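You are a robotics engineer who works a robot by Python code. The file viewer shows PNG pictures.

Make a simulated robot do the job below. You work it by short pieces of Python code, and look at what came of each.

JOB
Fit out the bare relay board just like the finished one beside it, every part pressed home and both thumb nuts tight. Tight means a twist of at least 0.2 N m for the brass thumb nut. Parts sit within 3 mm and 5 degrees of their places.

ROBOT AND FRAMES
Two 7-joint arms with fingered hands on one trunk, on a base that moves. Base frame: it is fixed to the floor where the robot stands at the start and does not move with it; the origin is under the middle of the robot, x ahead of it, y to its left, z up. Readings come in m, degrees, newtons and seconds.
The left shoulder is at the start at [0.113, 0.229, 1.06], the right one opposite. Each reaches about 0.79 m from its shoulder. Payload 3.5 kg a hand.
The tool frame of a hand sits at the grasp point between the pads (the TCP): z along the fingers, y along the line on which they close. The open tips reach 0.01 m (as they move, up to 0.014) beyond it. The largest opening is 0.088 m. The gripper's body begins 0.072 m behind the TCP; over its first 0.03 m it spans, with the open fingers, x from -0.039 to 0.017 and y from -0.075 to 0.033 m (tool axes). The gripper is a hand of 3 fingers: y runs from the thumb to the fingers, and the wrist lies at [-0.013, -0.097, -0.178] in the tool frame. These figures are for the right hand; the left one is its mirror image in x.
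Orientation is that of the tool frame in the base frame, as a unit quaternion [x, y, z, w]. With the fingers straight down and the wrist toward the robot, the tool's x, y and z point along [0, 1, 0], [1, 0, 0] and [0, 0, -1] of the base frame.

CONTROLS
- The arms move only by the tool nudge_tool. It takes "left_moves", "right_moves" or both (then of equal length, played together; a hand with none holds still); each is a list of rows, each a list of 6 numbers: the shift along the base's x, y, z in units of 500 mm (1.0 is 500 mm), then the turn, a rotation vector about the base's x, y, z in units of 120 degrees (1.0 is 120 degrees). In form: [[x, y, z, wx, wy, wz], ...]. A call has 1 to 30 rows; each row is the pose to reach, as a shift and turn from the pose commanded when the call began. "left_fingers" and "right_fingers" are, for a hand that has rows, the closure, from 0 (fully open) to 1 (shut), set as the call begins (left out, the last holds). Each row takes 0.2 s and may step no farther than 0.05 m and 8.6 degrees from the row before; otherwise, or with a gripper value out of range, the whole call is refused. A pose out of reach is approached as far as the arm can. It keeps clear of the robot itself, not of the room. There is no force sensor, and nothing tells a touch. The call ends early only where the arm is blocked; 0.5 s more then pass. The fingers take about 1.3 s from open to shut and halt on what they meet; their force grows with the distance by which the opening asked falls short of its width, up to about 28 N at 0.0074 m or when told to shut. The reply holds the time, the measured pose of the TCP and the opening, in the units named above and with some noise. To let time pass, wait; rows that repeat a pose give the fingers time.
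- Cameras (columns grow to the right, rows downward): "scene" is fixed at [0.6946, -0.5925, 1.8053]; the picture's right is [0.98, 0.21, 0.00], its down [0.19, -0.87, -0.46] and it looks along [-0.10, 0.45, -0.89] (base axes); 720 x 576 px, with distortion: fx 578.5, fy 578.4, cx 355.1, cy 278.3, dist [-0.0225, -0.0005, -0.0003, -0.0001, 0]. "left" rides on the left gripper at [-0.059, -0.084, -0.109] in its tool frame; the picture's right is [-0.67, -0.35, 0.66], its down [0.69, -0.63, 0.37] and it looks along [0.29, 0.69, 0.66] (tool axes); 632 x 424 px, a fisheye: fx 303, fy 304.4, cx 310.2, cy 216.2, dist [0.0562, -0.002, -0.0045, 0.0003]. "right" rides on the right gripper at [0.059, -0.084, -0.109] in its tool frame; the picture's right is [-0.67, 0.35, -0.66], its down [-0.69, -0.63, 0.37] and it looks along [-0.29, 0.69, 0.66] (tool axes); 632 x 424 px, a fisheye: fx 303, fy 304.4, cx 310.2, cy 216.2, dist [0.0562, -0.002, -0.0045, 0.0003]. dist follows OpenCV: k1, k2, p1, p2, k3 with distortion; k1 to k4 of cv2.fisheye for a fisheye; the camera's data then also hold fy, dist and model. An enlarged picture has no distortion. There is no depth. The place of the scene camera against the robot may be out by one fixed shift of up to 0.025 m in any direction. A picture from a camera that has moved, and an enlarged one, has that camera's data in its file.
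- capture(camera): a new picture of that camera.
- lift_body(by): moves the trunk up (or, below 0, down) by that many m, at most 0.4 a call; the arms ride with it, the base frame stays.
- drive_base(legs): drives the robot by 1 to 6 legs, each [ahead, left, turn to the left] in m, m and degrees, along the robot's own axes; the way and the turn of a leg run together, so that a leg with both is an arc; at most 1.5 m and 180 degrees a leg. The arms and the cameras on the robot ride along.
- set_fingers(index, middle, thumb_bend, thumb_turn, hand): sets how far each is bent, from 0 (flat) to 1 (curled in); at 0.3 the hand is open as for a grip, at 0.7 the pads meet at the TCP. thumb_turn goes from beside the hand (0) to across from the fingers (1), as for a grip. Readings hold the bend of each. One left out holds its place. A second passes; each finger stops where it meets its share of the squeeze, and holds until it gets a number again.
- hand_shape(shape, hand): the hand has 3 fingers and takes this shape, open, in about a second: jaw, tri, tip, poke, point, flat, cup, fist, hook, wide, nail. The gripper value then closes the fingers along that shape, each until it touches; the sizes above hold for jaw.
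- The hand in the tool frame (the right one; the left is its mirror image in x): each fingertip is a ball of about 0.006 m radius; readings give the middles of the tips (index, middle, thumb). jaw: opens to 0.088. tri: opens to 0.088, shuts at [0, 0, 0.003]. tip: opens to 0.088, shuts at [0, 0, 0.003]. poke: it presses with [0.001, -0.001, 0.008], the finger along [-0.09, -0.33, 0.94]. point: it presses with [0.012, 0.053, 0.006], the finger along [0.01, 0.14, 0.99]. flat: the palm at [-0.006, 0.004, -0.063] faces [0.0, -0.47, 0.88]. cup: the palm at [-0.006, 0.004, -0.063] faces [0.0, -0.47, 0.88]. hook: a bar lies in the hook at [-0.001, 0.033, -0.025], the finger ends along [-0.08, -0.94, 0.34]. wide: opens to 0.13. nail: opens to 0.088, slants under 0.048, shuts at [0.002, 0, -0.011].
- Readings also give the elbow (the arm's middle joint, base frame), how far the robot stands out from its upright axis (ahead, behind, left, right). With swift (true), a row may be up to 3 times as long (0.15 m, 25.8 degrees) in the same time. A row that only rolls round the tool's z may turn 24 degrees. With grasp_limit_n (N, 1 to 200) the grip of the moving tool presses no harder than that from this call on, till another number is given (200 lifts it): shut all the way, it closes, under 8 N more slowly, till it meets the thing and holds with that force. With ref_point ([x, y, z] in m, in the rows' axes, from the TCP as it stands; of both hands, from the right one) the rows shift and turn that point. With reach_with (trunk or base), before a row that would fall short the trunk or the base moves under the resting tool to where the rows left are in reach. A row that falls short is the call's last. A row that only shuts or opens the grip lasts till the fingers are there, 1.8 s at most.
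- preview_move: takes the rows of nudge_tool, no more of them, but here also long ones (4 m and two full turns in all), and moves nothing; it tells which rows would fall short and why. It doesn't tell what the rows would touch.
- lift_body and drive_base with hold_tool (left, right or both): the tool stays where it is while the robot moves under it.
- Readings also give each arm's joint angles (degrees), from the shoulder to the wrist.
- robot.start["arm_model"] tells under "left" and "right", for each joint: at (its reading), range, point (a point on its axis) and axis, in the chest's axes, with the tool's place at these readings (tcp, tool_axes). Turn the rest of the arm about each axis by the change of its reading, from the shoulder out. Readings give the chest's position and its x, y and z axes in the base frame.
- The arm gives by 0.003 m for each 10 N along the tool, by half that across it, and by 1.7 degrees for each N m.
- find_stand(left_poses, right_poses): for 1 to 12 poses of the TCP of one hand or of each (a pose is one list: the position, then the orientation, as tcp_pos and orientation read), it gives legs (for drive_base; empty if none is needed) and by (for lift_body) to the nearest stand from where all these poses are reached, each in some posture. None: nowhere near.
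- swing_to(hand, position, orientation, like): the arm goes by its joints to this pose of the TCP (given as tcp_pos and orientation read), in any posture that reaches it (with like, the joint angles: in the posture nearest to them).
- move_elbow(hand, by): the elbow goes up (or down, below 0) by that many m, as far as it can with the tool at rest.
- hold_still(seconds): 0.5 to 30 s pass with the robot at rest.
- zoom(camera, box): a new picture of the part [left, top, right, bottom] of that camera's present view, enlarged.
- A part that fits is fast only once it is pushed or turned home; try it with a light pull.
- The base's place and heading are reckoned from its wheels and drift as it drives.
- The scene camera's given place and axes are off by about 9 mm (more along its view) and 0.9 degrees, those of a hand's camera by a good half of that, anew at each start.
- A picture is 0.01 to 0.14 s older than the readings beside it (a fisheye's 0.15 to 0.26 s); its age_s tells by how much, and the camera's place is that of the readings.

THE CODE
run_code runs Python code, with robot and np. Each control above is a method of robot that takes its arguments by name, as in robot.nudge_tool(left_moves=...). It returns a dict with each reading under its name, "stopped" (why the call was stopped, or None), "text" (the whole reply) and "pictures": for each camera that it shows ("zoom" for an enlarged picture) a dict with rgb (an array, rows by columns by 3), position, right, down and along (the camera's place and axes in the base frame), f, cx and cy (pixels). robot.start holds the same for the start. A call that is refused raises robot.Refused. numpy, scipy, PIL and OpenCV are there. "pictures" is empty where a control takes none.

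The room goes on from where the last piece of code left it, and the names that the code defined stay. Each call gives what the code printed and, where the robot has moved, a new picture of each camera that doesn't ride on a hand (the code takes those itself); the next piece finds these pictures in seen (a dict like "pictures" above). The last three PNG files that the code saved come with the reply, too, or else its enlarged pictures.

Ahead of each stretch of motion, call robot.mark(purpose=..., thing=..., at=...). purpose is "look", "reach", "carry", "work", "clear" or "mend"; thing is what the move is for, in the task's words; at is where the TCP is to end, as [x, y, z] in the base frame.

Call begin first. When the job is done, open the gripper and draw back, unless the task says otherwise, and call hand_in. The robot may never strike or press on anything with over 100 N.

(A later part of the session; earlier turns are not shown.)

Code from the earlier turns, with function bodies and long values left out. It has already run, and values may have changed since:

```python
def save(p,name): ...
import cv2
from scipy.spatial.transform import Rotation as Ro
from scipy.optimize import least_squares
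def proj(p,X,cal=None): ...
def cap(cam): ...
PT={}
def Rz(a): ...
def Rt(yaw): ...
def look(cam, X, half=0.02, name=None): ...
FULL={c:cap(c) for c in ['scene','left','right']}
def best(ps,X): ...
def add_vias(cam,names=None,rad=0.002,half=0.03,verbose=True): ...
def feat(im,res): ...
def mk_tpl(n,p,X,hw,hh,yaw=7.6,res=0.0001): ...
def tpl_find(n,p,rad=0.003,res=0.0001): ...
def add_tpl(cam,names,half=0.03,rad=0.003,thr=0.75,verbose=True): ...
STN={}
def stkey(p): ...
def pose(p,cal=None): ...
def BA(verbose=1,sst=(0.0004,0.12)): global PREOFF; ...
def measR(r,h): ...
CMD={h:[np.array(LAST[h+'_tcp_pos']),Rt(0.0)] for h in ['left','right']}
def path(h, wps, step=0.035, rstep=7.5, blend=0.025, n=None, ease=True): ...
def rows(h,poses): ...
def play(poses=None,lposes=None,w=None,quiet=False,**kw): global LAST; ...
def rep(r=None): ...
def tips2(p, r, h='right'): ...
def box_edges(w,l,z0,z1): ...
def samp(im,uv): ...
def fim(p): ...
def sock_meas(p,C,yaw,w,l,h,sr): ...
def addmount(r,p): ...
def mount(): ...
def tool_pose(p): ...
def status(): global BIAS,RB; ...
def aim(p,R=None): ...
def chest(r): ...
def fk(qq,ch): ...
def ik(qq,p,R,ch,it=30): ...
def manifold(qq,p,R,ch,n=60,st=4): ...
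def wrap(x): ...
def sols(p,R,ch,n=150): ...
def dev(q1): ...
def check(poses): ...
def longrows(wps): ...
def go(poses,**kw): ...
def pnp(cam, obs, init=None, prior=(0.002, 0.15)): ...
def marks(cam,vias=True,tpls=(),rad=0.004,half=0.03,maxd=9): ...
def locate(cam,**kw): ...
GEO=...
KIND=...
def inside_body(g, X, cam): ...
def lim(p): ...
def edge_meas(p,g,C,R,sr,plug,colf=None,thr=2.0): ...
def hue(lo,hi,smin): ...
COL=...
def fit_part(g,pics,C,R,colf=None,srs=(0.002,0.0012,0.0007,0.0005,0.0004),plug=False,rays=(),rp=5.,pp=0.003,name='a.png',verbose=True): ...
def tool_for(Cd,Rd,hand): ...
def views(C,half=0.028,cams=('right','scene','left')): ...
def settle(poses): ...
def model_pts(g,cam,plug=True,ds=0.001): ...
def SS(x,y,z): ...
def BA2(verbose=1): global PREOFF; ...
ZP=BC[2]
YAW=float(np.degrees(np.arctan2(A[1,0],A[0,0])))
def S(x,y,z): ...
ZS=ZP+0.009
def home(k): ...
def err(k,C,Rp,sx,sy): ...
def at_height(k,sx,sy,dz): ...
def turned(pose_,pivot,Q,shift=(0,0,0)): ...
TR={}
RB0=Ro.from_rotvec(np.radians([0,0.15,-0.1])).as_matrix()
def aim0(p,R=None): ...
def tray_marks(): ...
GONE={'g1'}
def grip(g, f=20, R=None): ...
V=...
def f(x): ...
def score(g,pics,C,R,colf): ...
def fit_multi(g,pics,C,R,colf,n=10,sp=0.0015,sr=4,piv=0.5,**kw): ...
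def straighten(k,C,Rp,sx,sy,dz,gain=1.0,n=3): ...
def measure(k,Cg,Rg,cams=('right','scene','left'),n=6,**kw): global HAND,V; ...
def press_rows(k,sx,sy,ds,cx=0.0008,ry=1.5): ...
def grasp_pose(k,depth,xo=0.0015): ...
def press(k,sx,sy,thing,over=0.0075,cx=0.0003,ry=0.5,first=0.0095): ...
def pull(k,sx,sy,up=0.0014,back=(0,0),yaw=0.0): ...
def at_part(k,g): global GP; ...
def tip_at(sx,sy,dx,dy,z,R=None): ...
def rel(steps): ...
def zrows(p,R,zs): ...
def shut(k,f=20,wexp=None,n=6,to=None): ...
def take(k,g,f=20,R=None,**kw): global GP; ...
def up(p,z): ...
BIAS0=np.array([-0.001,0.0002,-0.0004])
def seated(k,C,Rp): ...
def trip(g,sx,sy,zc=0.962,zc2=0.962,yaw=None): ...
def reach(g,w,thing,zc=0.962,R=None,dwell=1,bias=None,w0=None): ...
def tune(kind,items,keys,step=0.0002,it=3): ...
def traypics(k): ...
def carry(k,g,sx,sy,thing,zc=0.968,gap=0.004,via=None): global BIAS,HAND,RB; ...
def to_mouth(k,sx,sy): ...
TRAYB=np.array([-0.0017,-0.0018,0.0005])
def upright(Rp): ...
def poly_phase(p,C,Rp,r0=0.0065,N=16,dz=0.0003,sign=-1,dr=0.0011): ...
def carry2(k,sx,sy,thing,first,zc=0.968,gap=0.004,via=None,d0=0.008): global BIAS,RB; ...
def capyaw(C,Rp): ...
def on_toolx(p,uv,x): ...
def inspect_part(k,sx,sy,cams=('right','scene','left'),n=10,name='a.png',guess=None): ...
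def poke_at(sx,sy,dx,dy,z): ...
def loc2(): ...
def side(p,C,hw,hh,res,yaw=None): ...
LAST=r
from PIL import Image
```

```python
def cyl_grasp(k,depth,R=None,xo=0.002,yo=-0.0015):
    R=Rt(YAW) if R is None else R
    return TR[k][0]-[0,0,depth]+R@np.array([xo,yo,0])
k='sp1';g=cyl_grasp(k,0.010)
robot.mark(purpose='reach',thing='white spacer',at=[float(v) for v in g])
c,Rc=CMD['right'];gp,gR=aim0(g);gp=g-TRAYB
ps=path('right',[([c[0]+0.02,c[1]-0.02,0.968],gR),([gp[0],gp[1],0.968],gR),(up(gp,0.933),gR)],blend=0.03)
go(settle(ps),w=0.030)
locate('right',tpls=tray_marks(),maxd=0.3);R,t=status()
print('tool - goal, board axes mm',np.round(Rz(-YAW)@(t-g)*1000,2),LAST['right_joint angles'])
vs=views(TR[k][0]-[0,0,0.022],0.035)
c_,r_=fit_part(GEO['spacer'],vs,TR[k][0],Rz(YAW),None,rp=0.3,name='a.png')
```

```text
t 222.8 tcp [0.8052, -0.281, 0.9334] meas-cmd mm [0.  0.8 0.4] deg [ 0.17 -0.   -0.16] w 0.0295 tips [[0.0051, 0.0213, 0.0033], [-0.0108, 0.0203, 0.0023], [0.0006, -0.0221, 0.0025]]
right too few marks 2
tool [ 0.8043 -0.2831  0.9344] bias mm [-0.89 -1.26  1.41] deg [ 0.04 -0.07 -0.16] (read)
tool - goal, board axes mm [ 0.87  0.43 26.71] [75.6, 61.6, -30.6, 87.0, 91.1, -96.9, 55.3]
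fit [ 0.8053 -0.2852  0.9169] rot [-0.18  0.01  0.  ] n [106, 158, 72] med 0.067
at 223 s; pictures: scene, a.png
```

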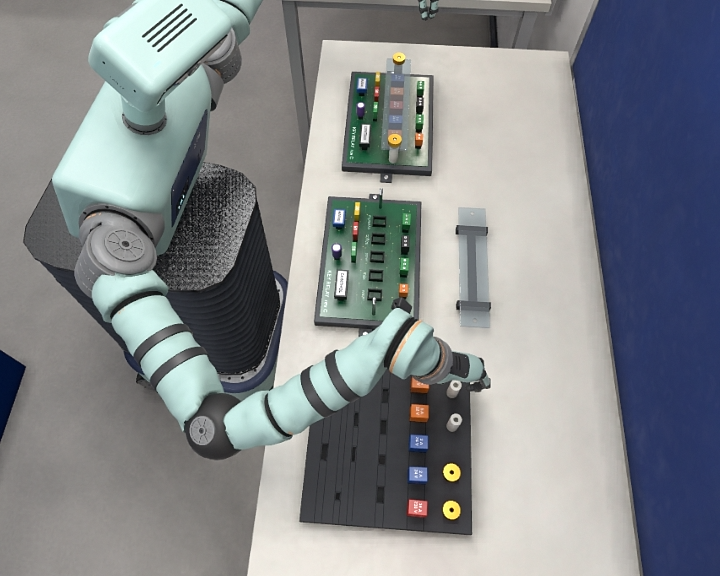

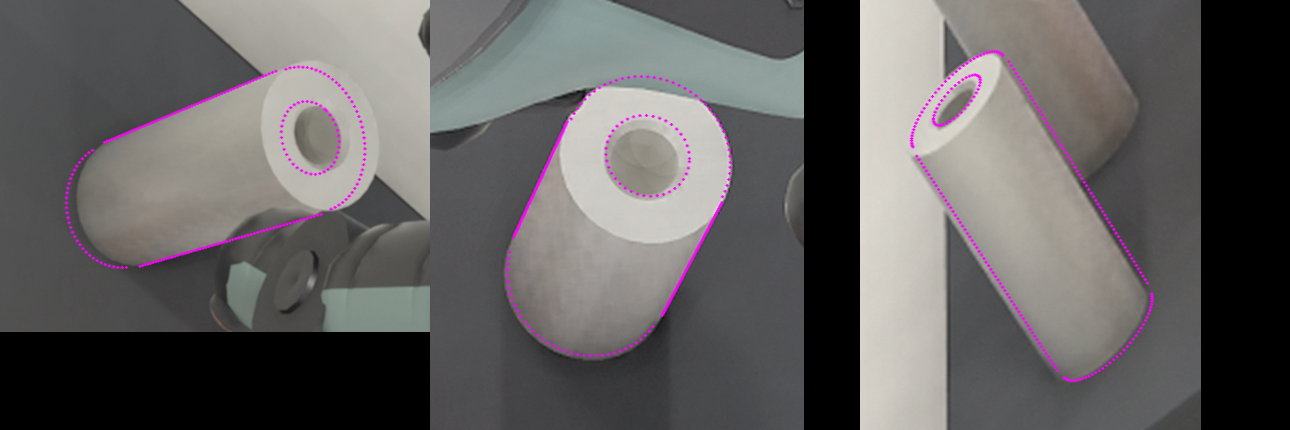

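```python
def cam_shift(items,half=0.035,name='a.png'):
    # translation of the right camera that brings known standing parts onto their pictures
    pics=[look('right',TR[k][0]-[0,0,GEO[KIND[k]]['h']/2],half) for k in items];d=np.zeros(3)
    for sr in (0.003,0.002,0.0012,0.0007,0.0005):
        Ms=[edge_meas(p,GEO[KIND[k]],TR[k][0]+d,TR[k][1],sr,False,COL[k]) for p,k in zip(pics,items)]
        def f(x):
            return np.concatenate([((proj(M['p'],TR[k][0]+x*1e-3+M['X']@TR[k][1].T)-M['m'])*M['n']).sum(1)/M['k']*1e3 for M,k in zip(Ms,items) if len(M['X'])]+[x*0.05])
        s=least_squares(f,d*1e3,loss='cauchy',f_scale=max(0.1,sr*200));d=s.x*1e-3
    ims=[]
    for p,k in zip(pics,items):
        im=np.ascontiguousarray(np.asarray(p['rgb']).astype(np.uint8));C=TR[k][0]+d;Rk=TR[k][1]
        for u in proj(p,C+np.array([m[0] for m in model_pts(GEO[KIND[k]],(pose(p)[1]-C)@Rk,False,0.001)])@Rk.T): cv2.circle(im,(int(u[0]*16),int(u[1]*16)),16,(255,0,255),-1,cv2.LINE_AA,4)
        ims.append(cv2.resize(im,(480,480)))
    Image.fromarray(np.hstack(ims)).save(name)
    print('n',[len(M['X']) for M in Ms],'med',np.median(abs(s.fun)).round(3),'camera shift mm',np.round(-d*1e3,2));return -d
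d1=cam_shift(['sp1'],name='b.png');d=cam_shift(['sp1','ro1'])
print(Rz(-YAW)@(t+d-g)*1000, Rz(-YAW)@(t+d1-g)*1000)
```

```text
n [152] med 0.045 camera shift mm [-0.23 -0.08 -1.87]
n [152, 191] med 0.164 camera shift mm [-0.89  0.2  -0.69]
[ 0.0208  0.748  26.016 ] [ 0.6327  0.3808 24.8415]
at 223 s; pictures: b.png, a.png
```

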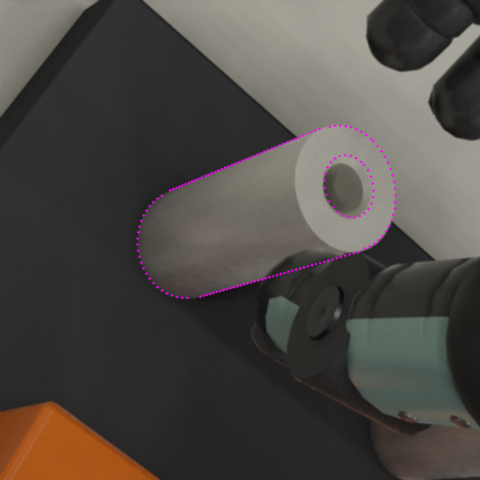

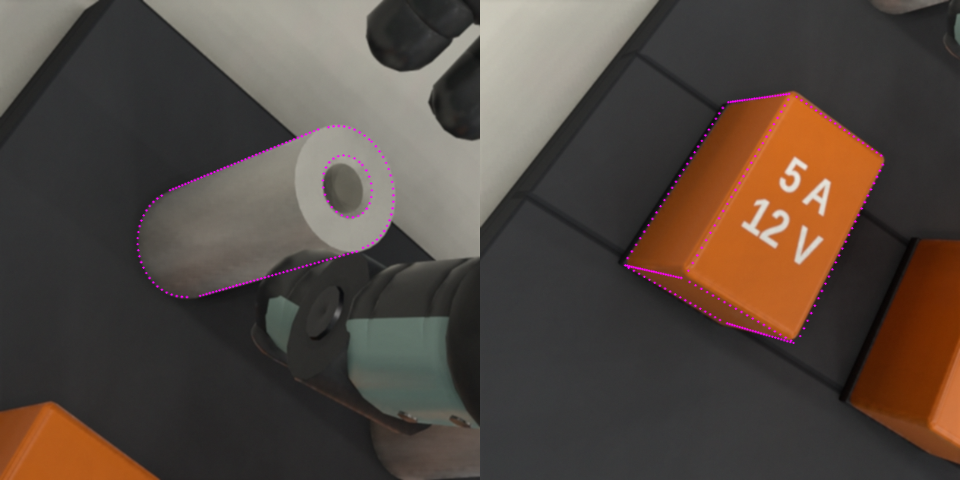

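```python
go(rel([(-0.4,-0.2,-9),(-0.4,-0.2,-19),(-0.4,-0.2,-25.3)]))
shut('sp1',10,n=7)
FULL['right']=cap('right');R,t=status();print(LAST['right_fingertips'])
vs=views(TR['sp1'][0]-[0,0,0.022],0.035)
c_,r_=fit_multi(GEO['spacer'],vs[1:],TR['sp1'][0],Rz(YAW),None,n=6,name='a.png')
save(vs[0],'b.png')
```

```text
t 223.8 tcp [0.8046, -0.2833, 0.9072] meas-cmd mm [-0.2 -1.2 -0.5] deg [ 0.1  -0.09 -0.16] w 0.0295 tips [[0.0051, 0.0213, 0.0033], [-0.0108, 0.0203, 0.0023], [0.0006, -0.0221, 0.0025]]
t 225.9 tcp [0.8047, -0.2833, 0.9074] meas-cmd mm [-0.1 -1.2 -0.3] deg [ 0.1  -0.09 -0.16] w 0.0104 tips [[0.0048, 0.009, 0.0026], [-0.0094, 0.0097, 0.0048], [0.0016, -0.0134, 0.0016]]
tool [ 0.8041 -0.2832  0.9084] bias mm [-0.66 -1.12  0.74] deg [-0.01  0.   -0.16] (read)
[[0.0048, 0.009, 0.0026], [-0.0094, 0.0097, 0.0048], [0.0016, -0.0134, 0.0016]]
scores [131, 129, 124, 118, 117, 65]
fit [ 0.8006 -0.2805  0.918 ] rot [-7.69 -6.92 -0.95] n [65, 126] med 0.075
at 226 s; pictures: scene, a.png, b.png
```

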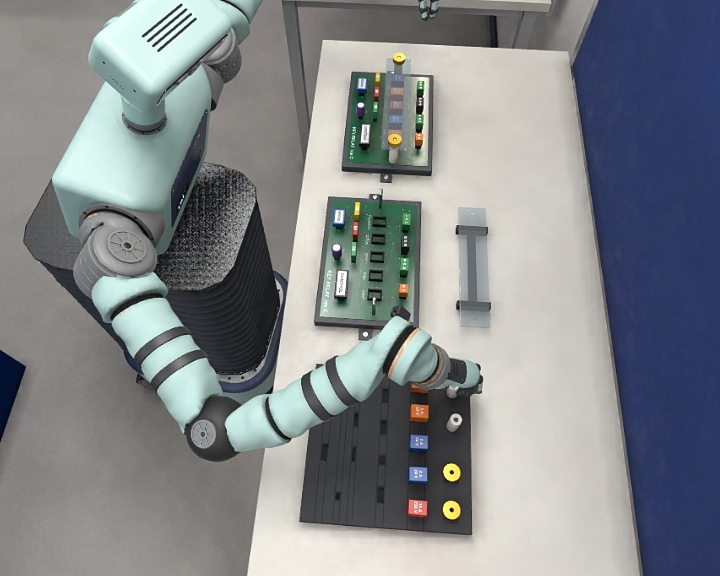

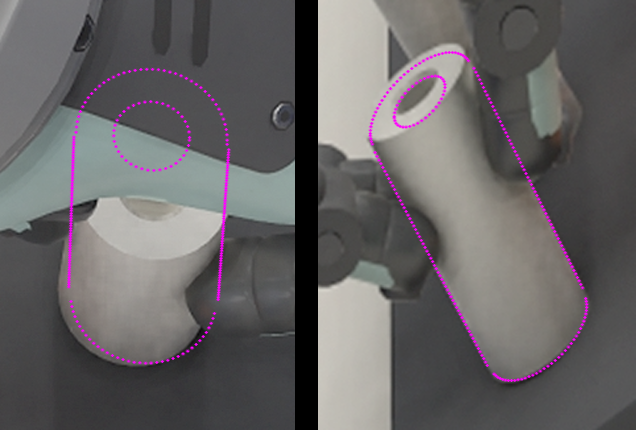

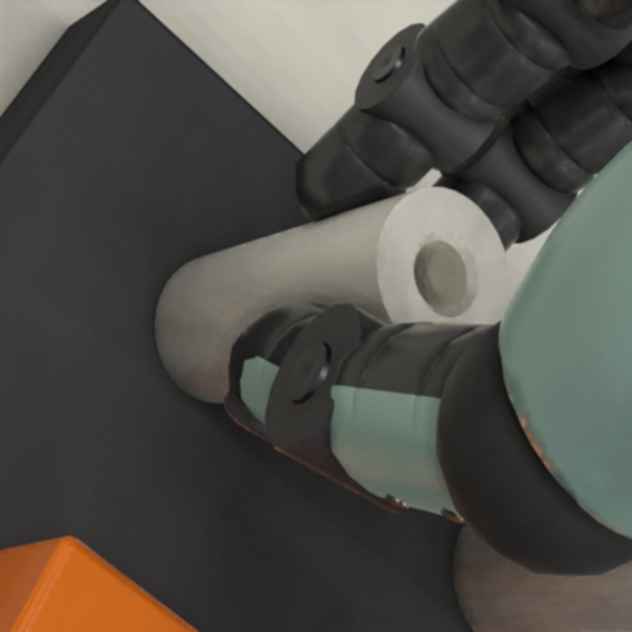

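```python
GEO['spacer']={'r':0.009,'h':0.045,'circ':[(0,0,0.0036)],'mz':-0.0009,'home':0.045+ZP-ZS,'ph':0.0,'rim':True,'bev':0.0}
def white(c):
    c=np.asarray(c,float);mx=c.max(1);return (c.mean(1)>70)&((mx-c.min(1))/(mx+1)<0.22)
COL['sp1']=COL['sp2']=white
STN[stkey(FULL['right'])]=np.array([-0.0005,0,-0.0013,0,0,0])
R,t=status()
c_,r_=fit_multi(GEO['spacer'],vs,TR['sp1'][0]+[-0.003,0,0],Rz(YAW)@Ro.from_rotvec(np.radians([0,-4,0])).as_matrix(),white,n=16,name='a.png')
print('in hand',R.T@(c_-t),R.T@r_[:,2])
```

```text
tool [ 0.8036 -0.2832  0.9071] bias mm [-1.16 -1.12 -0.56] deg [-0.01  0.   -0.16] (seen)
scores [195, 193, 192, 192, 191, 191]
fit [ 0.8015 -0.2859  0.9171] rot [  0.45  -5.09 -11.36] n [120, 62, 66] med 0.063
in hand [-0.0025 -0.0024 -0.01  ] [ 0.0003 -0.0863 -0.9963]
at 226 s; pictures: a.png
```

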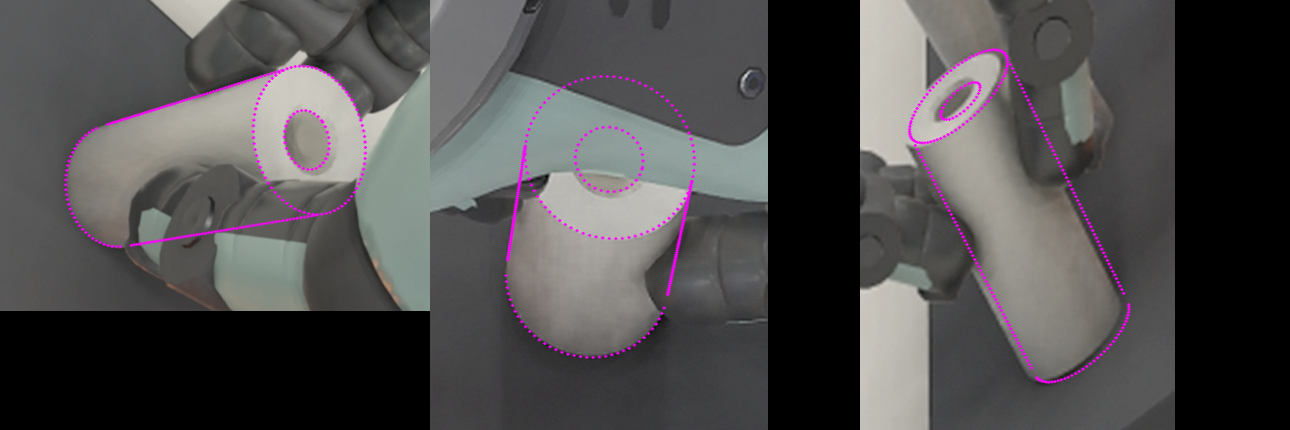

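```python
def minrot(a,b):
    v=np.cross(a,b);s=np.linalg.norm(v)
    return np.eye(3) if s<1e-9 else Ro.from_rotvec(v/s*np.arctan2(s,a@b)).as_matrix()
def axis_pose(top,hand,yaw=None):
    # tool pose that stands the held round part upright with its top's middle at top
    a=hand[0][:,2];R0_=Rt(YAW if yaw is None else yaw);Rr=minrot(R0_@a,np.array([0,0,1.]))@R0_
    return np.array(top)-Rr@hand[1],Rr
STUD={'A':(np.array(PT['studA'])+S(12,-113,0.9389))/2,'B':(np.array(PT['studB'])+S(12,113,0.9389))/2};print(STUD,PT['studA'],PT['studB'])
HAND=(R.T@r_,R.T@(c_-t));GONE.add('sp1')
BIAS=BIAS0.copy();RB=RB0.copy()
hp,hR=aim(*axis_pose(STUD['B']+[0,0,0.045+0.005],HAND))
robot.mark(purpose='carry',thing='white spacer',at=[float(v) for v in axis_pose(up(STUD['B'],ZP+0.045),HAND)[0]])
c,Rc=CMD['right'];first=[(c+[0,0,0.005],Rc),(c+[0,0,0.018],Rc)];keep=CMD['right'];CMD['right']=list(first[-1])
ps=path('right',[(up(c,0.992),hR),(up(hp,0.992),hR),(hp+[0,0,0.001],hR)],blend=0.04);CMD['right']=keep
go(settle(first+ps+[(hp,hR)]))
C,Rp=measure('sp1',None,None,n=12)
def bottom(C,Rp,st,h=0.045):
    b=C-Rp[:,2]*h;a=Rz(-YAW)@Rp[:,2]
    print('bottom from stud top mm',np.round(Rz(-YAW)@(b-STUD[st])*1000,2),'lean deg',np.round(np.degrees(a[:2]),2));return b
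bottom(C,Rp,'B');print(HAND[1],LAST['right_joint angles'])
```

```text
{'A': array([ 0.6509, -0.1718,  0.9389]), 'B': array([0.6219, 0.0528, 0.9389])} [ 0.6509 -0.1716  0.9389] [0.6219 0.0529 0.9389]
t 230.5 tcp [0.6224, 0.0569, 0.9794] meas-cmd mm [-1.7  1.6  0.3] deg [-0.1   0.15  0.11] w 0.0096 tips [[0.0048, 0.009, 0.0026], [-0.0095, 0.0089, 0.0043], [0.0016, -0.0134, 0.0016]]
right 18 marks, corr mm [ 0.66 -0.12 -2.34] deg [ 0.26 -0.53  0.  ] err 0.27 out 0 age 0.217
left 20 marks, corr mm [-0.39  0.08  1.8 ] deg [ 0.07  0.01 -0.04] err 0.23 out 0 age 0.194
tool [0.623  0.0562 0.9792] bias mm [-1.13  0.92  0.1 ] deg [ 0.04 -0.2  -0.03] (seen)
scores [303, 302, 298, 297, 293, 292]
fit [0.6219 0.0536 0.9897] rot [ 1.18  3.46 -9.65] n [119, 163, 106] med 0.097
bottom from stud top mm [-2.55  1.93  5.87] lean deg [ 3.34 -1.46]
[-0.0024 -0.0023 -0.0103] [113.6, 33.2, -62.1, 104.0, 113.5, -122.8, 127.1]
at 230 s; pictures: scene, a.png
```

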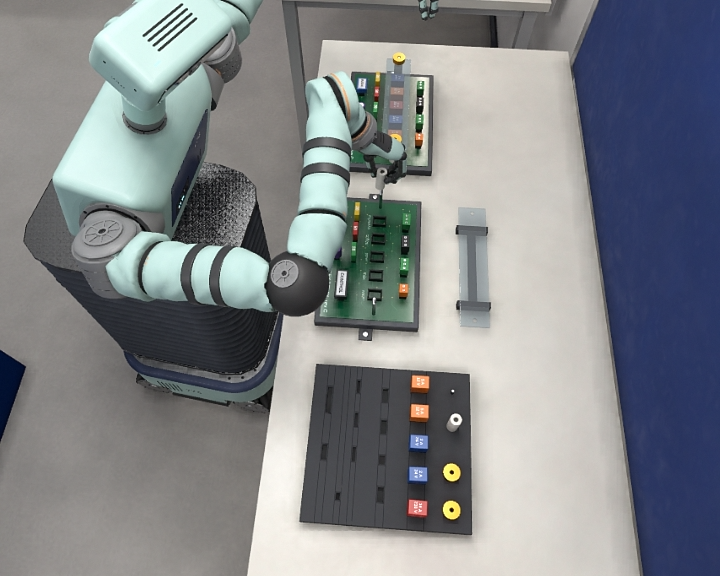

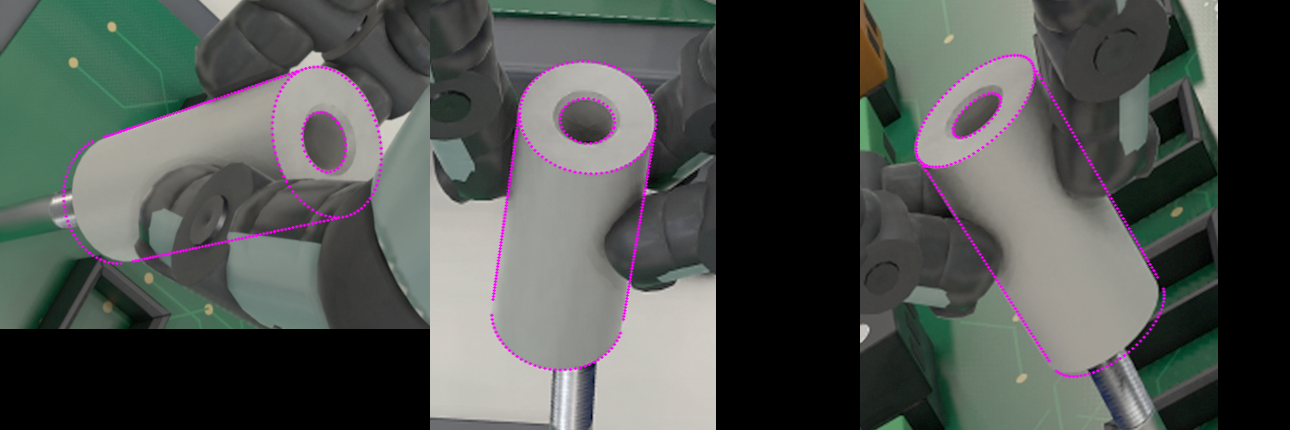

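```python
res=[]
for h_ in (0.0425,0.043,0.0435,0.044,0.0445,0.045):
    G=dict(GEO['spacer'],h=h_);best=None
    for rx_ in (-1.5,0,1.5):
        Rg=Rz(YAW)@Ro.from_rotvec(np.radians([rx_,3.3,0])).as_matrix()
        c2,r2=fit_part(G,V,C,Rg,white,name=None,verbose=False,srs=(0.0015,0.0008,0.0005,0.0004),rp=10);s=score(G,V,c2,r2,white)
        if best is None or s>best[0]: best=(s,c2,r2)
    print(h_,round(best[0]),best[1],end=' ');bottom(best[1],best[2],'B',h_);res.append((best[0],h_,best[1],best[2]))
res.sort(key=lambda a:-a[0]);_,h_,C,Rp=res[0]
C,Rp=fit_part(dict(GEO['spacer'],h=h_),V,C,Rp,white,srs=(0.0005,0.0004),rp=10)
```

```text
0.0425 282 [0.6218 0.0536 0.9896] bottom from stud top mm [-2.35  1.89  8.33] lean deg [ 3.21 -1.5 ]
0.043 293 [0.6218 0.0536 0.9896] bottom from stud top mm [-2.29  1.79  7.81] lean deg [ 3.07 -1.33]
0.0435 301 [0.6218 0.0536 0.9896] bottom from stud top mm [-2.07  1.66  7.27] lean deg [ 2.7  -1.16]
0.044 314 [0.6218 0.0536 0.9896] bottom from stud top mm [-2.03  1.57  6.78] lean deg [ 2.61 -1.03]
0.0445 299 [0.6218 0.0536 0.9897] bottom from stud top mm [-2.03  1.51  6.33] lean deg [ 2.59 -0.96]
0.045 302 [0.6219 0.0536 0.9897] bottom from stud top mm [-2.54  1.92  5.88] lean deg [ 3.34 -1.44]
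fit [0.6218 0.0536 0.9896] rot [1.03 2.62 0.05] n [127, 157, 131] med 0.098
at 230 s; pictures: a.png
```

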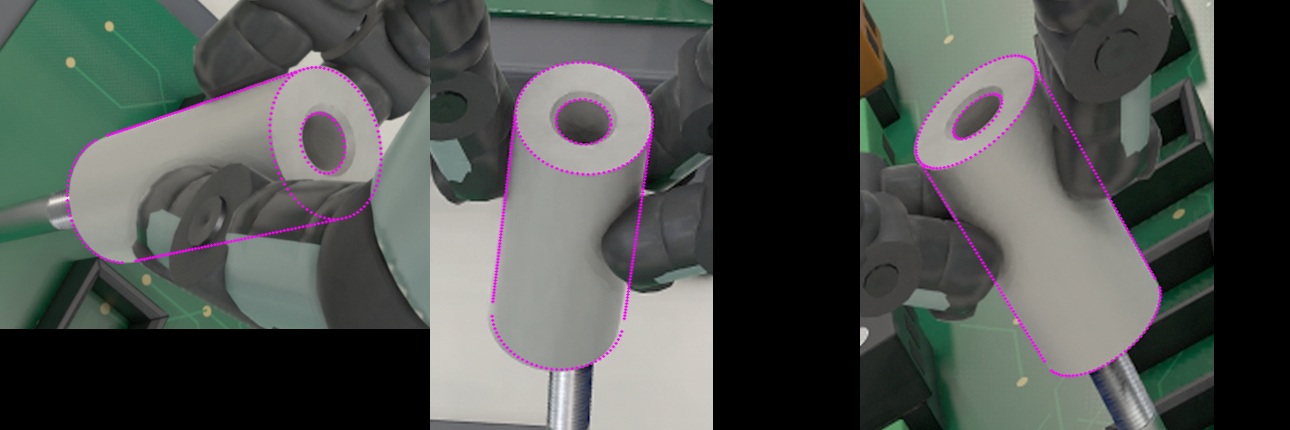

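```python
GEO['spacer'].update(h=0.044,home=0.044+ZP-ZS)
C,Rp=measure('sp1',C,Rp,n=8,sr=1.5,sp=0.0007);bottom(C,Rp,'B',0.044)
def stud_offsets(st,cams=('right','scene','left'),z0=0.905,z1=0.934,name='b.png'):
    # sideways offset of the stud's two edges from its expected axis, in each camera
    out=[];ims=[]
    for cam in cams:
        p=look(cam,up(STUD[st],(z0+z1)/2),0.03);t_=pose(p)[1];d=(STUD[st]-t_)*[1,1,0];d/=np.linalg.norm(d);u=np.array([d[1],-d[0],0])
        s=np.arange(-0.008,0.008,0.00005);zz=np.arange(z1+0.012,z0-0.01,-0.0001)
        X=up(STUD[st],0)[None,None]+s[None,:,None]*u+zz[:,None,None]*np.array([0,0,1.]);m=proj(p,X.reshape(-1,3)).astype(np.float32).reshape(len(zz),len(s),2)
        im=cv2.remap(np.asarray(p['rgb']).astype(np.uint8),m[...,0],m[...,1],cv2.INTER_CUBIC).copy()
        for o in(-0.003,0,0.003): im[::6,int(round((o+0.008)/0.00005))]=(255,0,255)
        im[int((z1+0.012-STUD[st][2])/0.0001),::4]=(255,255,0)
        ims.append(im);print(cam,'right is',np.round(Rz(-YAW)@u,2))
    Image.fromarray(np.hstack(ims)).save(name)
stud_offsets('B')
```

```text
Traceback (most recent call last):
  File "code144", line 2, in <module>
    C,Rp=measure('sp1',C,Rp,n=8,sr=1.5,sp=0.0007);bottom(C,Rp,'B',0.044)
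         ~~~~~~~^^^^^^^^^^^^^^^^^^^^^^^^^^^^^^^^^
  File "code61", line 8, in measure
    locate('right')
    ~~~~~~^^^^^^^^^
  File "code42", line 31, in locate
    m=marks(cam,**kw)
  File "code42", line 23, in marks
    if b is None or b[0]<60: ps.append(look(cam,PT[n],half));b=best(ps,PT[n])
                                                               ~~~~^^^^^^^^^^
TypeError: 'tuple' object is not callable
at 230 s; pictures: 2551_zoom.png
```

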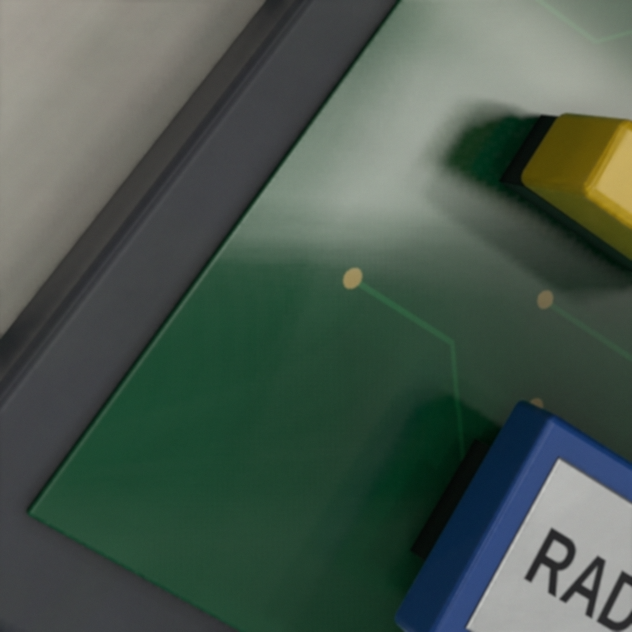

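```python
def best(ps,X):
    # the picture in which X lies farthest from the border, with that margin in pixels
    out=[]
    for p in ps:
        uv=proj(p,X)[0];H,W=p['rgb'].shape[:2];out.append((min(uv[0],uv[1],W-uv[0],H-uv[1]),p))
    return max(out,key=lambda a:a[0])
C,Rp=measure('sp1',C,Rp,n=8,sr=1.5,sp=0.0007);bottom(C,Rp,'B',0.044)
def stud_offsets(st,cams=('right','scene','left'),z0=0.905,z1=0.934,name='b.png'):
    out=[];ims=[]
    for cam in cams:
        p=look(cam,up(STUD[st],(z0+z1)/2),0.03);t_=pose(p)[1];d=(STUD[st]-t_)*[1,1,0];d/=np.linalg.norm(d);u=np.array([d[1],-d[0],0])
        s=np.arange(-0.008,0.008,0.00005);zz=np.arange(z1+0.012,z0-0.01,-0.0001)
        X=up(STUD[st],0)[None,None]+s[None,:,None]*u+zz[:,None,None]*np.array([0,0,1.]);m=proj(p,X.reshape(-1,3)).astype(np.float32).reshape(len(zz),len(s),2)
        im=cv2.remap(np.asarray(p['rgb']).astype(np.uint8),m[...,0],m[...,1],cv2.INTER_CUBIC).copy()
        for o in(-0.003,0,0.003): im[::6,int(round((o+0.008)/0.00005))]=(255,0,255)
        im[int((z1+0.012-STUD[st][2])/0.0001),::4]=(255,255,0)
        ims.append(im);print(cam,'right is',np.round(Rz(-YAW)@u,2))
    Image.fromarray(np.hstack(ims)).save(name)
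stud_offsets('B')
```

```text
right 18 marks, corr mm [ 0.78 -0.18 -2.18] deg [ 0.27 -0.48  0.01] err 0.24 out 0 age 0.217
left 20 marks, corr mm [-0.29  0.08  1.7 ] deg [ 0.06  0.03 -0.03] err 0.16 out 0 age 0.194
tool [0.6231 0.0562 0.9793] bias mm [-1.08  0.9   0.18] deg [ 0.06 -0.16 -0.02] (seen)
scores [285, 285, 285, 283, 283, 283]
fit [0.6217 0.0536 0.9896] rot [1.07 2.38 1.04] n [128, 146, 131] med 0.1
bottom from stud top mm [-1.97  1.55  6.75] lean deg [ 2.39 -1.05]
right right is [-0.68 -0.74  0.  ]
scene right is [1. 0. 0.]
left right is [-0.99 -0.17  0.  ]
at 230 s; pictures: a.png, b.png
```

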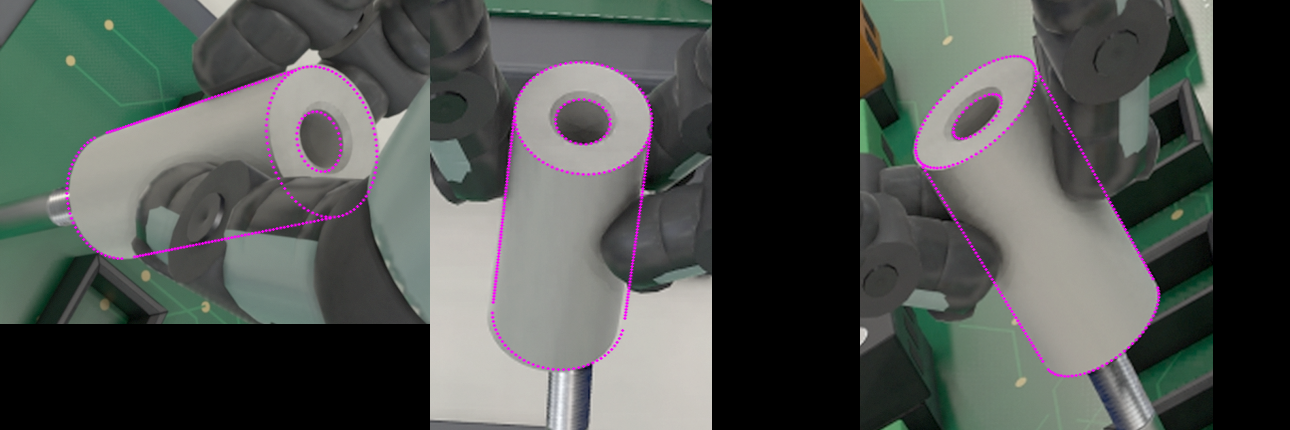

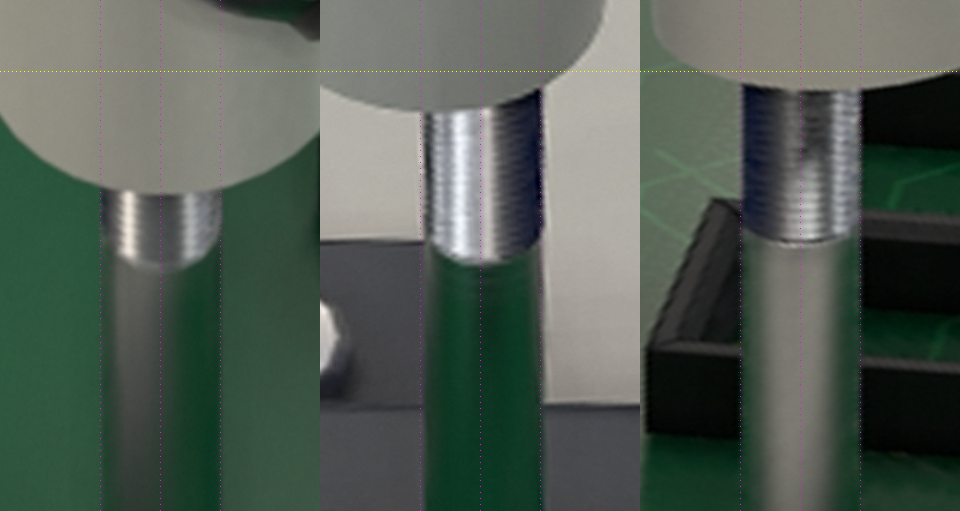

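```python
def align_rows(b,lean,st,dzs,share=None):
    # b: middle of the held part's lower end; lean in board axes (deg); rows that right it and bring it over the stud
    a=Rz(YAW)@np.array([np.radians(lean[0]),np.radians(lean[1]),1.]);a/=np.linalg.norm(a);rv=Ro.from_matrix(minrot(a,np.array([0,0,1.]))).as_rotvec()
    cm=tuple(CMD['right']);piv=b-BIAS;sh=(STUD[st]-b)*[1,1,0];share=share or [0.6]+[1]*(len(dzs)-1)
    return [turned(cm,piv,Ro.from_rotvec(rv*s).as_matrix(),sh*s+[0,0,STUD[st][2]+dz-b[2]]) for dz,s in zip(dzs,share)]
b_=STUD['B']+Rz(YAW)@np.array([-0.0023,0.0017,0.0068])
go(settle(align_rows(b_,(2.7,-1.1),'B',[0.005,0.0025,-0.001,-0.005])))
C,Rp=measure('sp1',None,None,n=8,sr=1.5,sp=0.0007);bottom(C,Rp,'B',0.044);print(HAND[1])
```

```text
t 231.7 tcp [0.6239, 0.0533, 0.9667] meas-cmd mm [-1.1 -1.  -0.8] deg [ 0.09  0.25 -0.03] w 0.0096 tips [[0.0048, 0.009, 0.0026], [-0.0086, 0.01, 0.0041], [0.0003, -0.0133, 0.0024]]
right 16 marks, corr mm [ 0.4   1.21 -1.11] deg [-0.   -0.05  0.07] err 0.16 out 0 age 0.232
left 21 marks, corr mm [-0.31  0.36  1.54] deg [ 0.04  0.03 -0.01] err 0.16 out 0 age 0.174
tool [0.624  0.0545 0.9671] bias mm [-0.99  0.15 -0.41] deg [ 0.15  0.26 -0.03] (seen)
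scores [369, 369, 368, 368, 368, 368]
fit [0.6232 0.0512 0.9771] rot [1.33 1.91 0.1 ] n [132, 154, 132] med 0.057
bottom from stud top mm [-0.37 -0.78 -5.76] lean deg [ 1.91 -1.33]
[-0.0033 -0.0016 -0.0099]
at 232 s; pictures: scene, a.png
```

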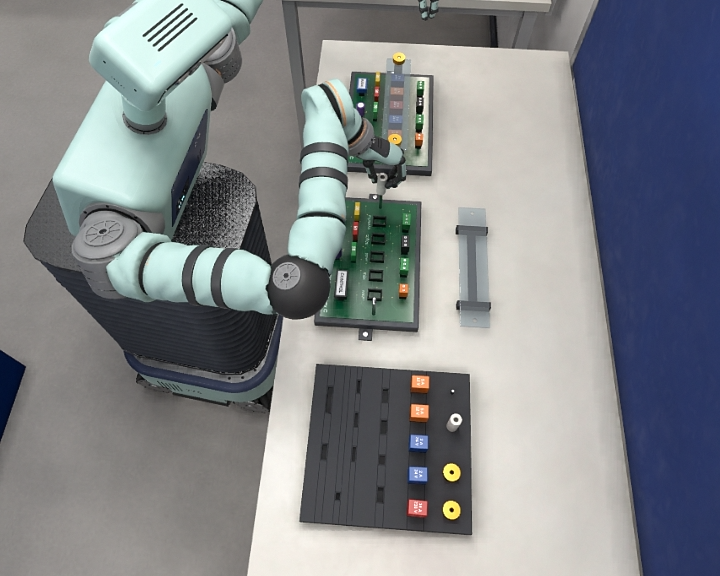

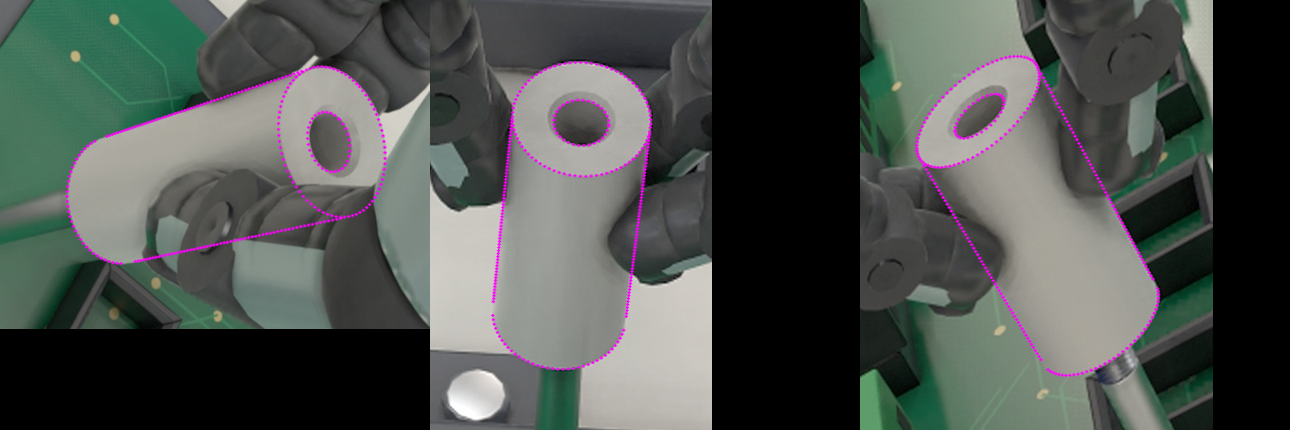

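```python
def slide_down(k,st,C,over=0.0004):
    e=Rz(-YAW)@(STUD[st]-C)*1000*0.85;dz=(ZP+0.044-over-C[2])*1000
    go(settle(rel([(e[0]*min(1,3*s),e[1]*min(1,3*s),dz*s) for s in (0.08,0.22,0.42,0.62,0.8,0.93,1.0)])))
    C,Rp=measure(k,up(STUD[st],ZP+0.044),Rz(YAW),n=6,sr=1.5,sp=0.0007);bottom(C,Rp,st,0.044);print('top above home',(C[2]-ZP-0.044)*1000,HAND[1]);return C,Rp
C,Rp=slide_down('sp1','B',C)
```

```text
t 233.7 tcp [0.6238, 0.0555, 0.9135] meas-cmd mm [-0.1 -0.2  1.6] deg [ 0.01  0.16 -0.03] w 0.0085 tips [[0.0048, 0.009, 0.0026], [-0.0086, 0.01, 0.0041], [0.0015, -0.0129, 0.0028]]
right 9 marks, corr mm [-0.33  0.27 -1.01] deg [0.06 0.01 0.07] err 0.2 out 0 age 0.211
left 15 marks, corr mm [-0.55  0.68  1.37] deg [0.   0.02 0.  ] err 0.2 out 0 age 0.187
tool [0.6227 0.0561 0.9122] bias mm [-1.17  0.37  0.3 ] deg [ 0.13  0.24 -0.03] (seen)
scores [233, 233, 233, 232, 230, 230]
fit [0.6217 0.0532 0.922 ] rot [-0.18  0.39 -4.48] n [107, 92, 97] med 0.061
bottom from stud top mm [ -0.49   0.23 -60.84] lean deg [0.39 0.17]
top above home 0.12679410585274276 [-0.0029 -0.0018 -0.0098]
at 234 s; pictures: scene, a.png
```

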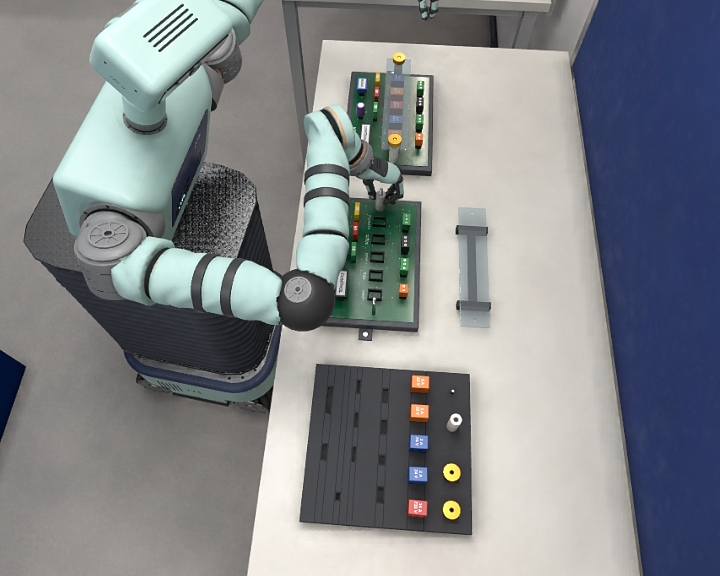

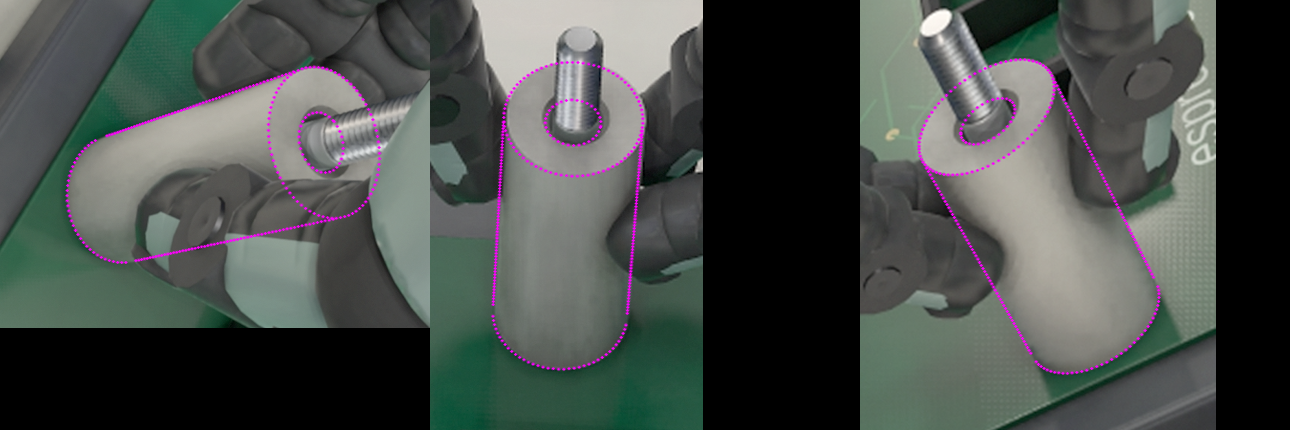

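```python
k='sp2';TR[k]=(np.array([0.8123,-0.3402,0.9172]),Rz(YAW));g=cyl_grasp(k,0.010,xo=0.0022,yo=0.0008)
robot.mark(purpose='reach',thing='white spacer',at=[float(v) for v in g])
c,Rc=CMD['right'];gp,gR=aim0(g);gp=g-np.array([-0.0012,-0.0012,-0.0005])
first=[(c,Rc),(c+[0,0,0.004],Rc),(c+[0,0,0.02],Rc),(c+[0,0,0.042],Rc)];keep=CMD['right'];CMD['right']=list(first[-1])
ps=path('right',[(up(c,0.972),gR),(up(gp,0.968),gR),(gp,gR)],blend=0.03);CMD['right']=keep
go(settle(first+ps),w=0.030)
FULL['right']=cap('right');R,t=status();d=cam_shift([k])
print('tool - goal',Rz(-YAW)@(t+d-g)*1000,LAST['right_joint angles'])
```

```text
t 239.8 tcp [0.8138, -0.3372, 0.9071] meas-cmd mm [-0.2 -0.5 -0.6] deg [-0.15 -0.02  0.25] w 0.029 tips [[0.0043, 0.0207, 0.0028], [-0.0099, 0.0207, 0.0025], [0.0001, -0.0213, 0.0035]]
tool [ 0.8143 -0.3374  0.9087] bias mm [ 0.26 -0.66  0.97] deg [-0.08  0.14 -0.02] (read)
n [141] med 0.035 camera shift mm [-0.09 -1.31 -1.74]
tool - goal [ 1.2551 -0.9434 -0.2696] [70.8, 63.6, -28.0, 80.8, 90.3, -90.1, 43.4]
at 240 s; pictures: scene, a.png
```

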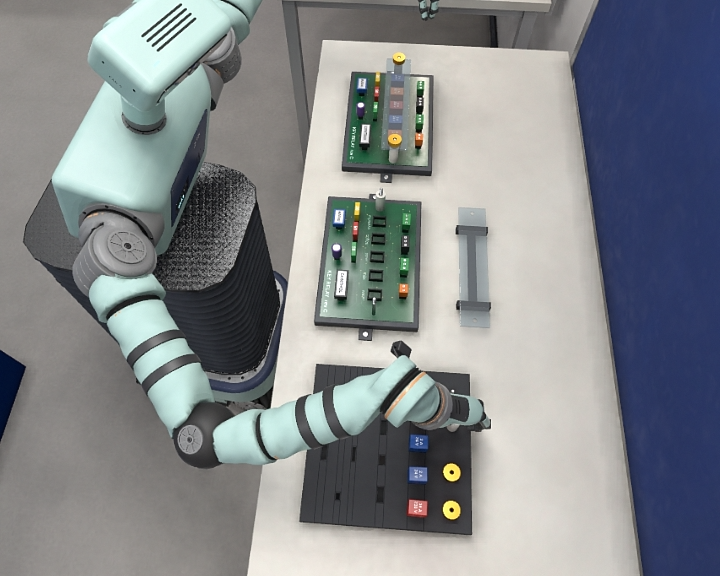

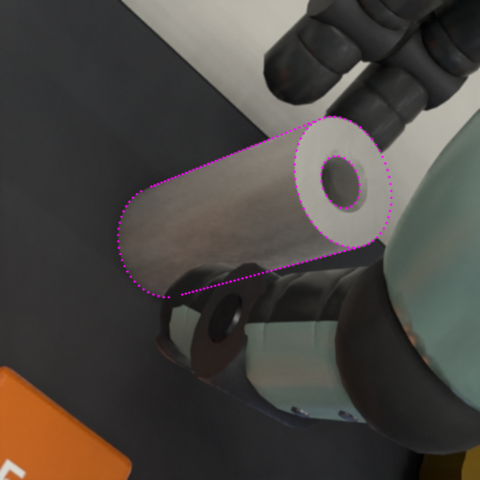

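```python
shut('sp2',10,n=7,to=rel([(-0.5,0.9,0)])[0])
FULL['right']=cap('right');STN[stkey(FULL['right'])]=np.r_[d,0,0,0];R,t=status();print(LAST['right_fingertips'])
locate('left',half=0.06)
vs=views(TR['sp2'][0]-[0,0,0.022],0.035)
c_,r_=fit_multi(GEO['spacer'],vs,TR['sp2'][0],Rz(YAW),white,n=12,name='a.png')
print('in hand',R.T@(c_-t),R.T@r_[:,2])
```

```text
t 241.4 tcp [0.8132, -0.3366, 0.9084] meas-cmd mm [-0.2 -0.7  0.7] deg [-0.15 -0.02  0.25] w 0.0082 tips [[0.0052, 0.0107, 0.003], [-0.0091, 0.0122, 0.0033], [-0.0002, -0.0111, 0.003]]
Traceback (most recent call last):
  File "code150", line 1, in <module>
    shut('sp2',10,n=7,to=rel([(-0.5,0.9,0)])[0])
    ~~~~^^^^^^^^^^^^^^^^^^^^^^^^^^^^^^^^^^^^^^^^
  File "code80", line 4, in shut
    if not we-0.009<r['right_grip_width']<we+0.001: raise RuntimeError('grip width %s'%r['right_grip_width'])
                                                    ^^^^^^^^^^^^^^^^^^^^^^^^^^^^^^^^^^^^^^^^^^^^^^^^^^^^^^^^^
RuntimeError: grip width 0.0082
at 241 s; pictures: scene
```

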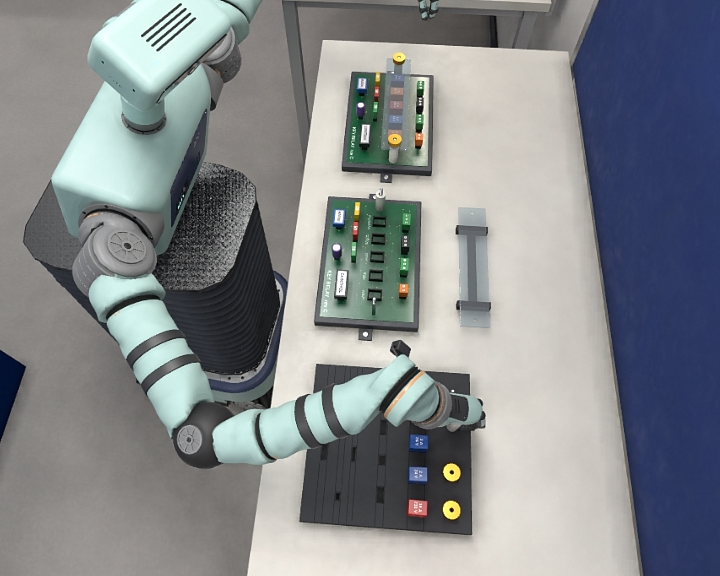

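```python
FULL['right']=cap('right');STN[stkey(FULL['right'])]=np.r_[d,0,0,0];R,t=status();print(LAST['right_fingertips'])
locate('left',half=0.06)
vs=views(TR['sp2'][0]-[0,0,0.022],0.035)
c_,r_=fit_multi(GEO['spacer'],vs,TR['sp2'][0],Rz(YAW),white,n=12,name='a.png')
print('in hand',R.T@(c_-t),R.T@r_[:,2])
```

```text
tool [ 0.8125 -0.3395  0.9068] bias mm [-0.92 -3.66 -0.92] deg [-0.14  0.08 -0.04] (seen)
[[0.0052, 0.0107, 0.003], [-0.0091, 0.0122, 0.0033], [-0.0002, -0.0111, 0.003]]
left 24 marks, corr mm [0.01 0.88 1.87] deg [-0.03 -0.04 -0.07] err 0.19 out 0 age 0.188
scores [160, 147, 142, 140, 138, 136]
fit [ 0.8148 -0.3431  0.9163] rot [ 0.98  3.27 -6.09] n [132, 23, 87] med 0.039
in hand [-0.0038  0.0019 -0.0095] [-0.0227  0.0569 -0.9981]
at 241 s; pictures: a.png
```

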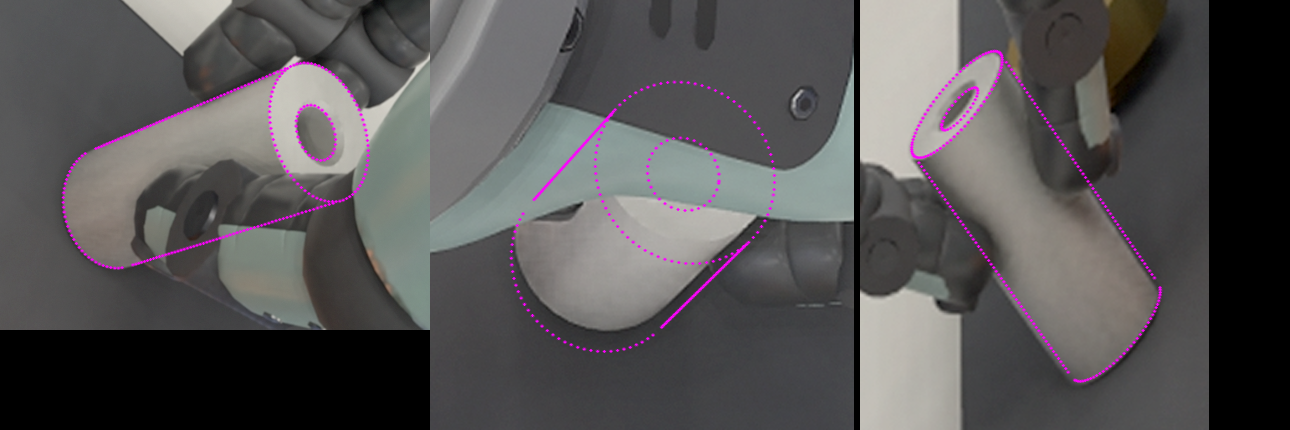

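```python
a_=np.array([-0.01,0.035,-1]);a_/=np.linalg.norm(a_);H0_=Rt(YAW).T@Rz(YAW)
HAND=(minrot(H0_[:,2],a_)@H0_,np.array([-0.0030,0.0015,-0.0097]));GONE.add('sp2')
BIAS=BIAS0.copy();RB=RB0.copy()
hp,hR=aim(*axis_pose(STUD['A']+[0,0,0.044+0.006],HAND))
robot.mark(purpose='carry',thing='white spacer',at=[float(v) for v in axis_pose(up(STUD['A'],ZP+0.044),HAND)[0]])
c,Rc=CMD['right'];first=[(c+[0,0,0.005],Rc),(c+[0,0,0.018],Rc)];keep=CMD['right'];CMD['right']=list(first[-1])
ps=path('right',[(up(c,0.99),hR),(up(hp,0.99),hR),(hp+[0,0,0.001],hR)],blend=0.04);CMD['right']=keep
go(settle(first+ps+[(hp,hR)]))
C,Rp=measure('sp2',None,None,n=12)
b_=bottom(C,Rp,'A',0.044);print(HAND[1],LAST['right_joint angles']);stud_offsets('A')
```

```text
t 244.8 tcp [0.6495, -0.1689, 0.9799] meas-cmd mm [-0.9  0.4  0.4] deg [0.11 0.25 0.09] w 0.0082 tips [[0.0053, 0.0092, 0.0027], [-0.0102, 0.0124, 0.0035], [-0.0002, -0.0111, 0.003]]
right 22 marks, corr mm [-0.11 -0.95 -1.39] deg [-0.03 -0.04 -0.02] err 0.29 out 0 age 0.221
left 24 marks, corr mm [0.26 0.87 1.55] deg [-0.08  0.03 -0.06] err 0.13 out 0 age 0.164
tool [ 0.6481 -0.1693  0.9802] bias mm [-2.37 -0.02  0.65] deg [0.01 0.21 0.07] (seen)
scores [285, 285, 285, 284, 284, 284]
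fit [ 0.649  -0.174   0.9902] rot [ 0.58 -1.4  -6.6 ] n [111, 144, 104] med 0.096
bottom from stud top mm [-1.14 -1.54  7.35] lean deg [-1.43 -0.5 ]
[-0.0049  0.0006 -0.01  ] [87.4, 70.8, -40.8, 126.3, 106.7, -113.0, 100.9]
right right is [-0.6 -0.8  0. ]
scene right is [1.   0.01 0.  ]
left right is [-0.99 -0.1   0.  ]
at 245 s; pictures: scene, a.png, b.png
```

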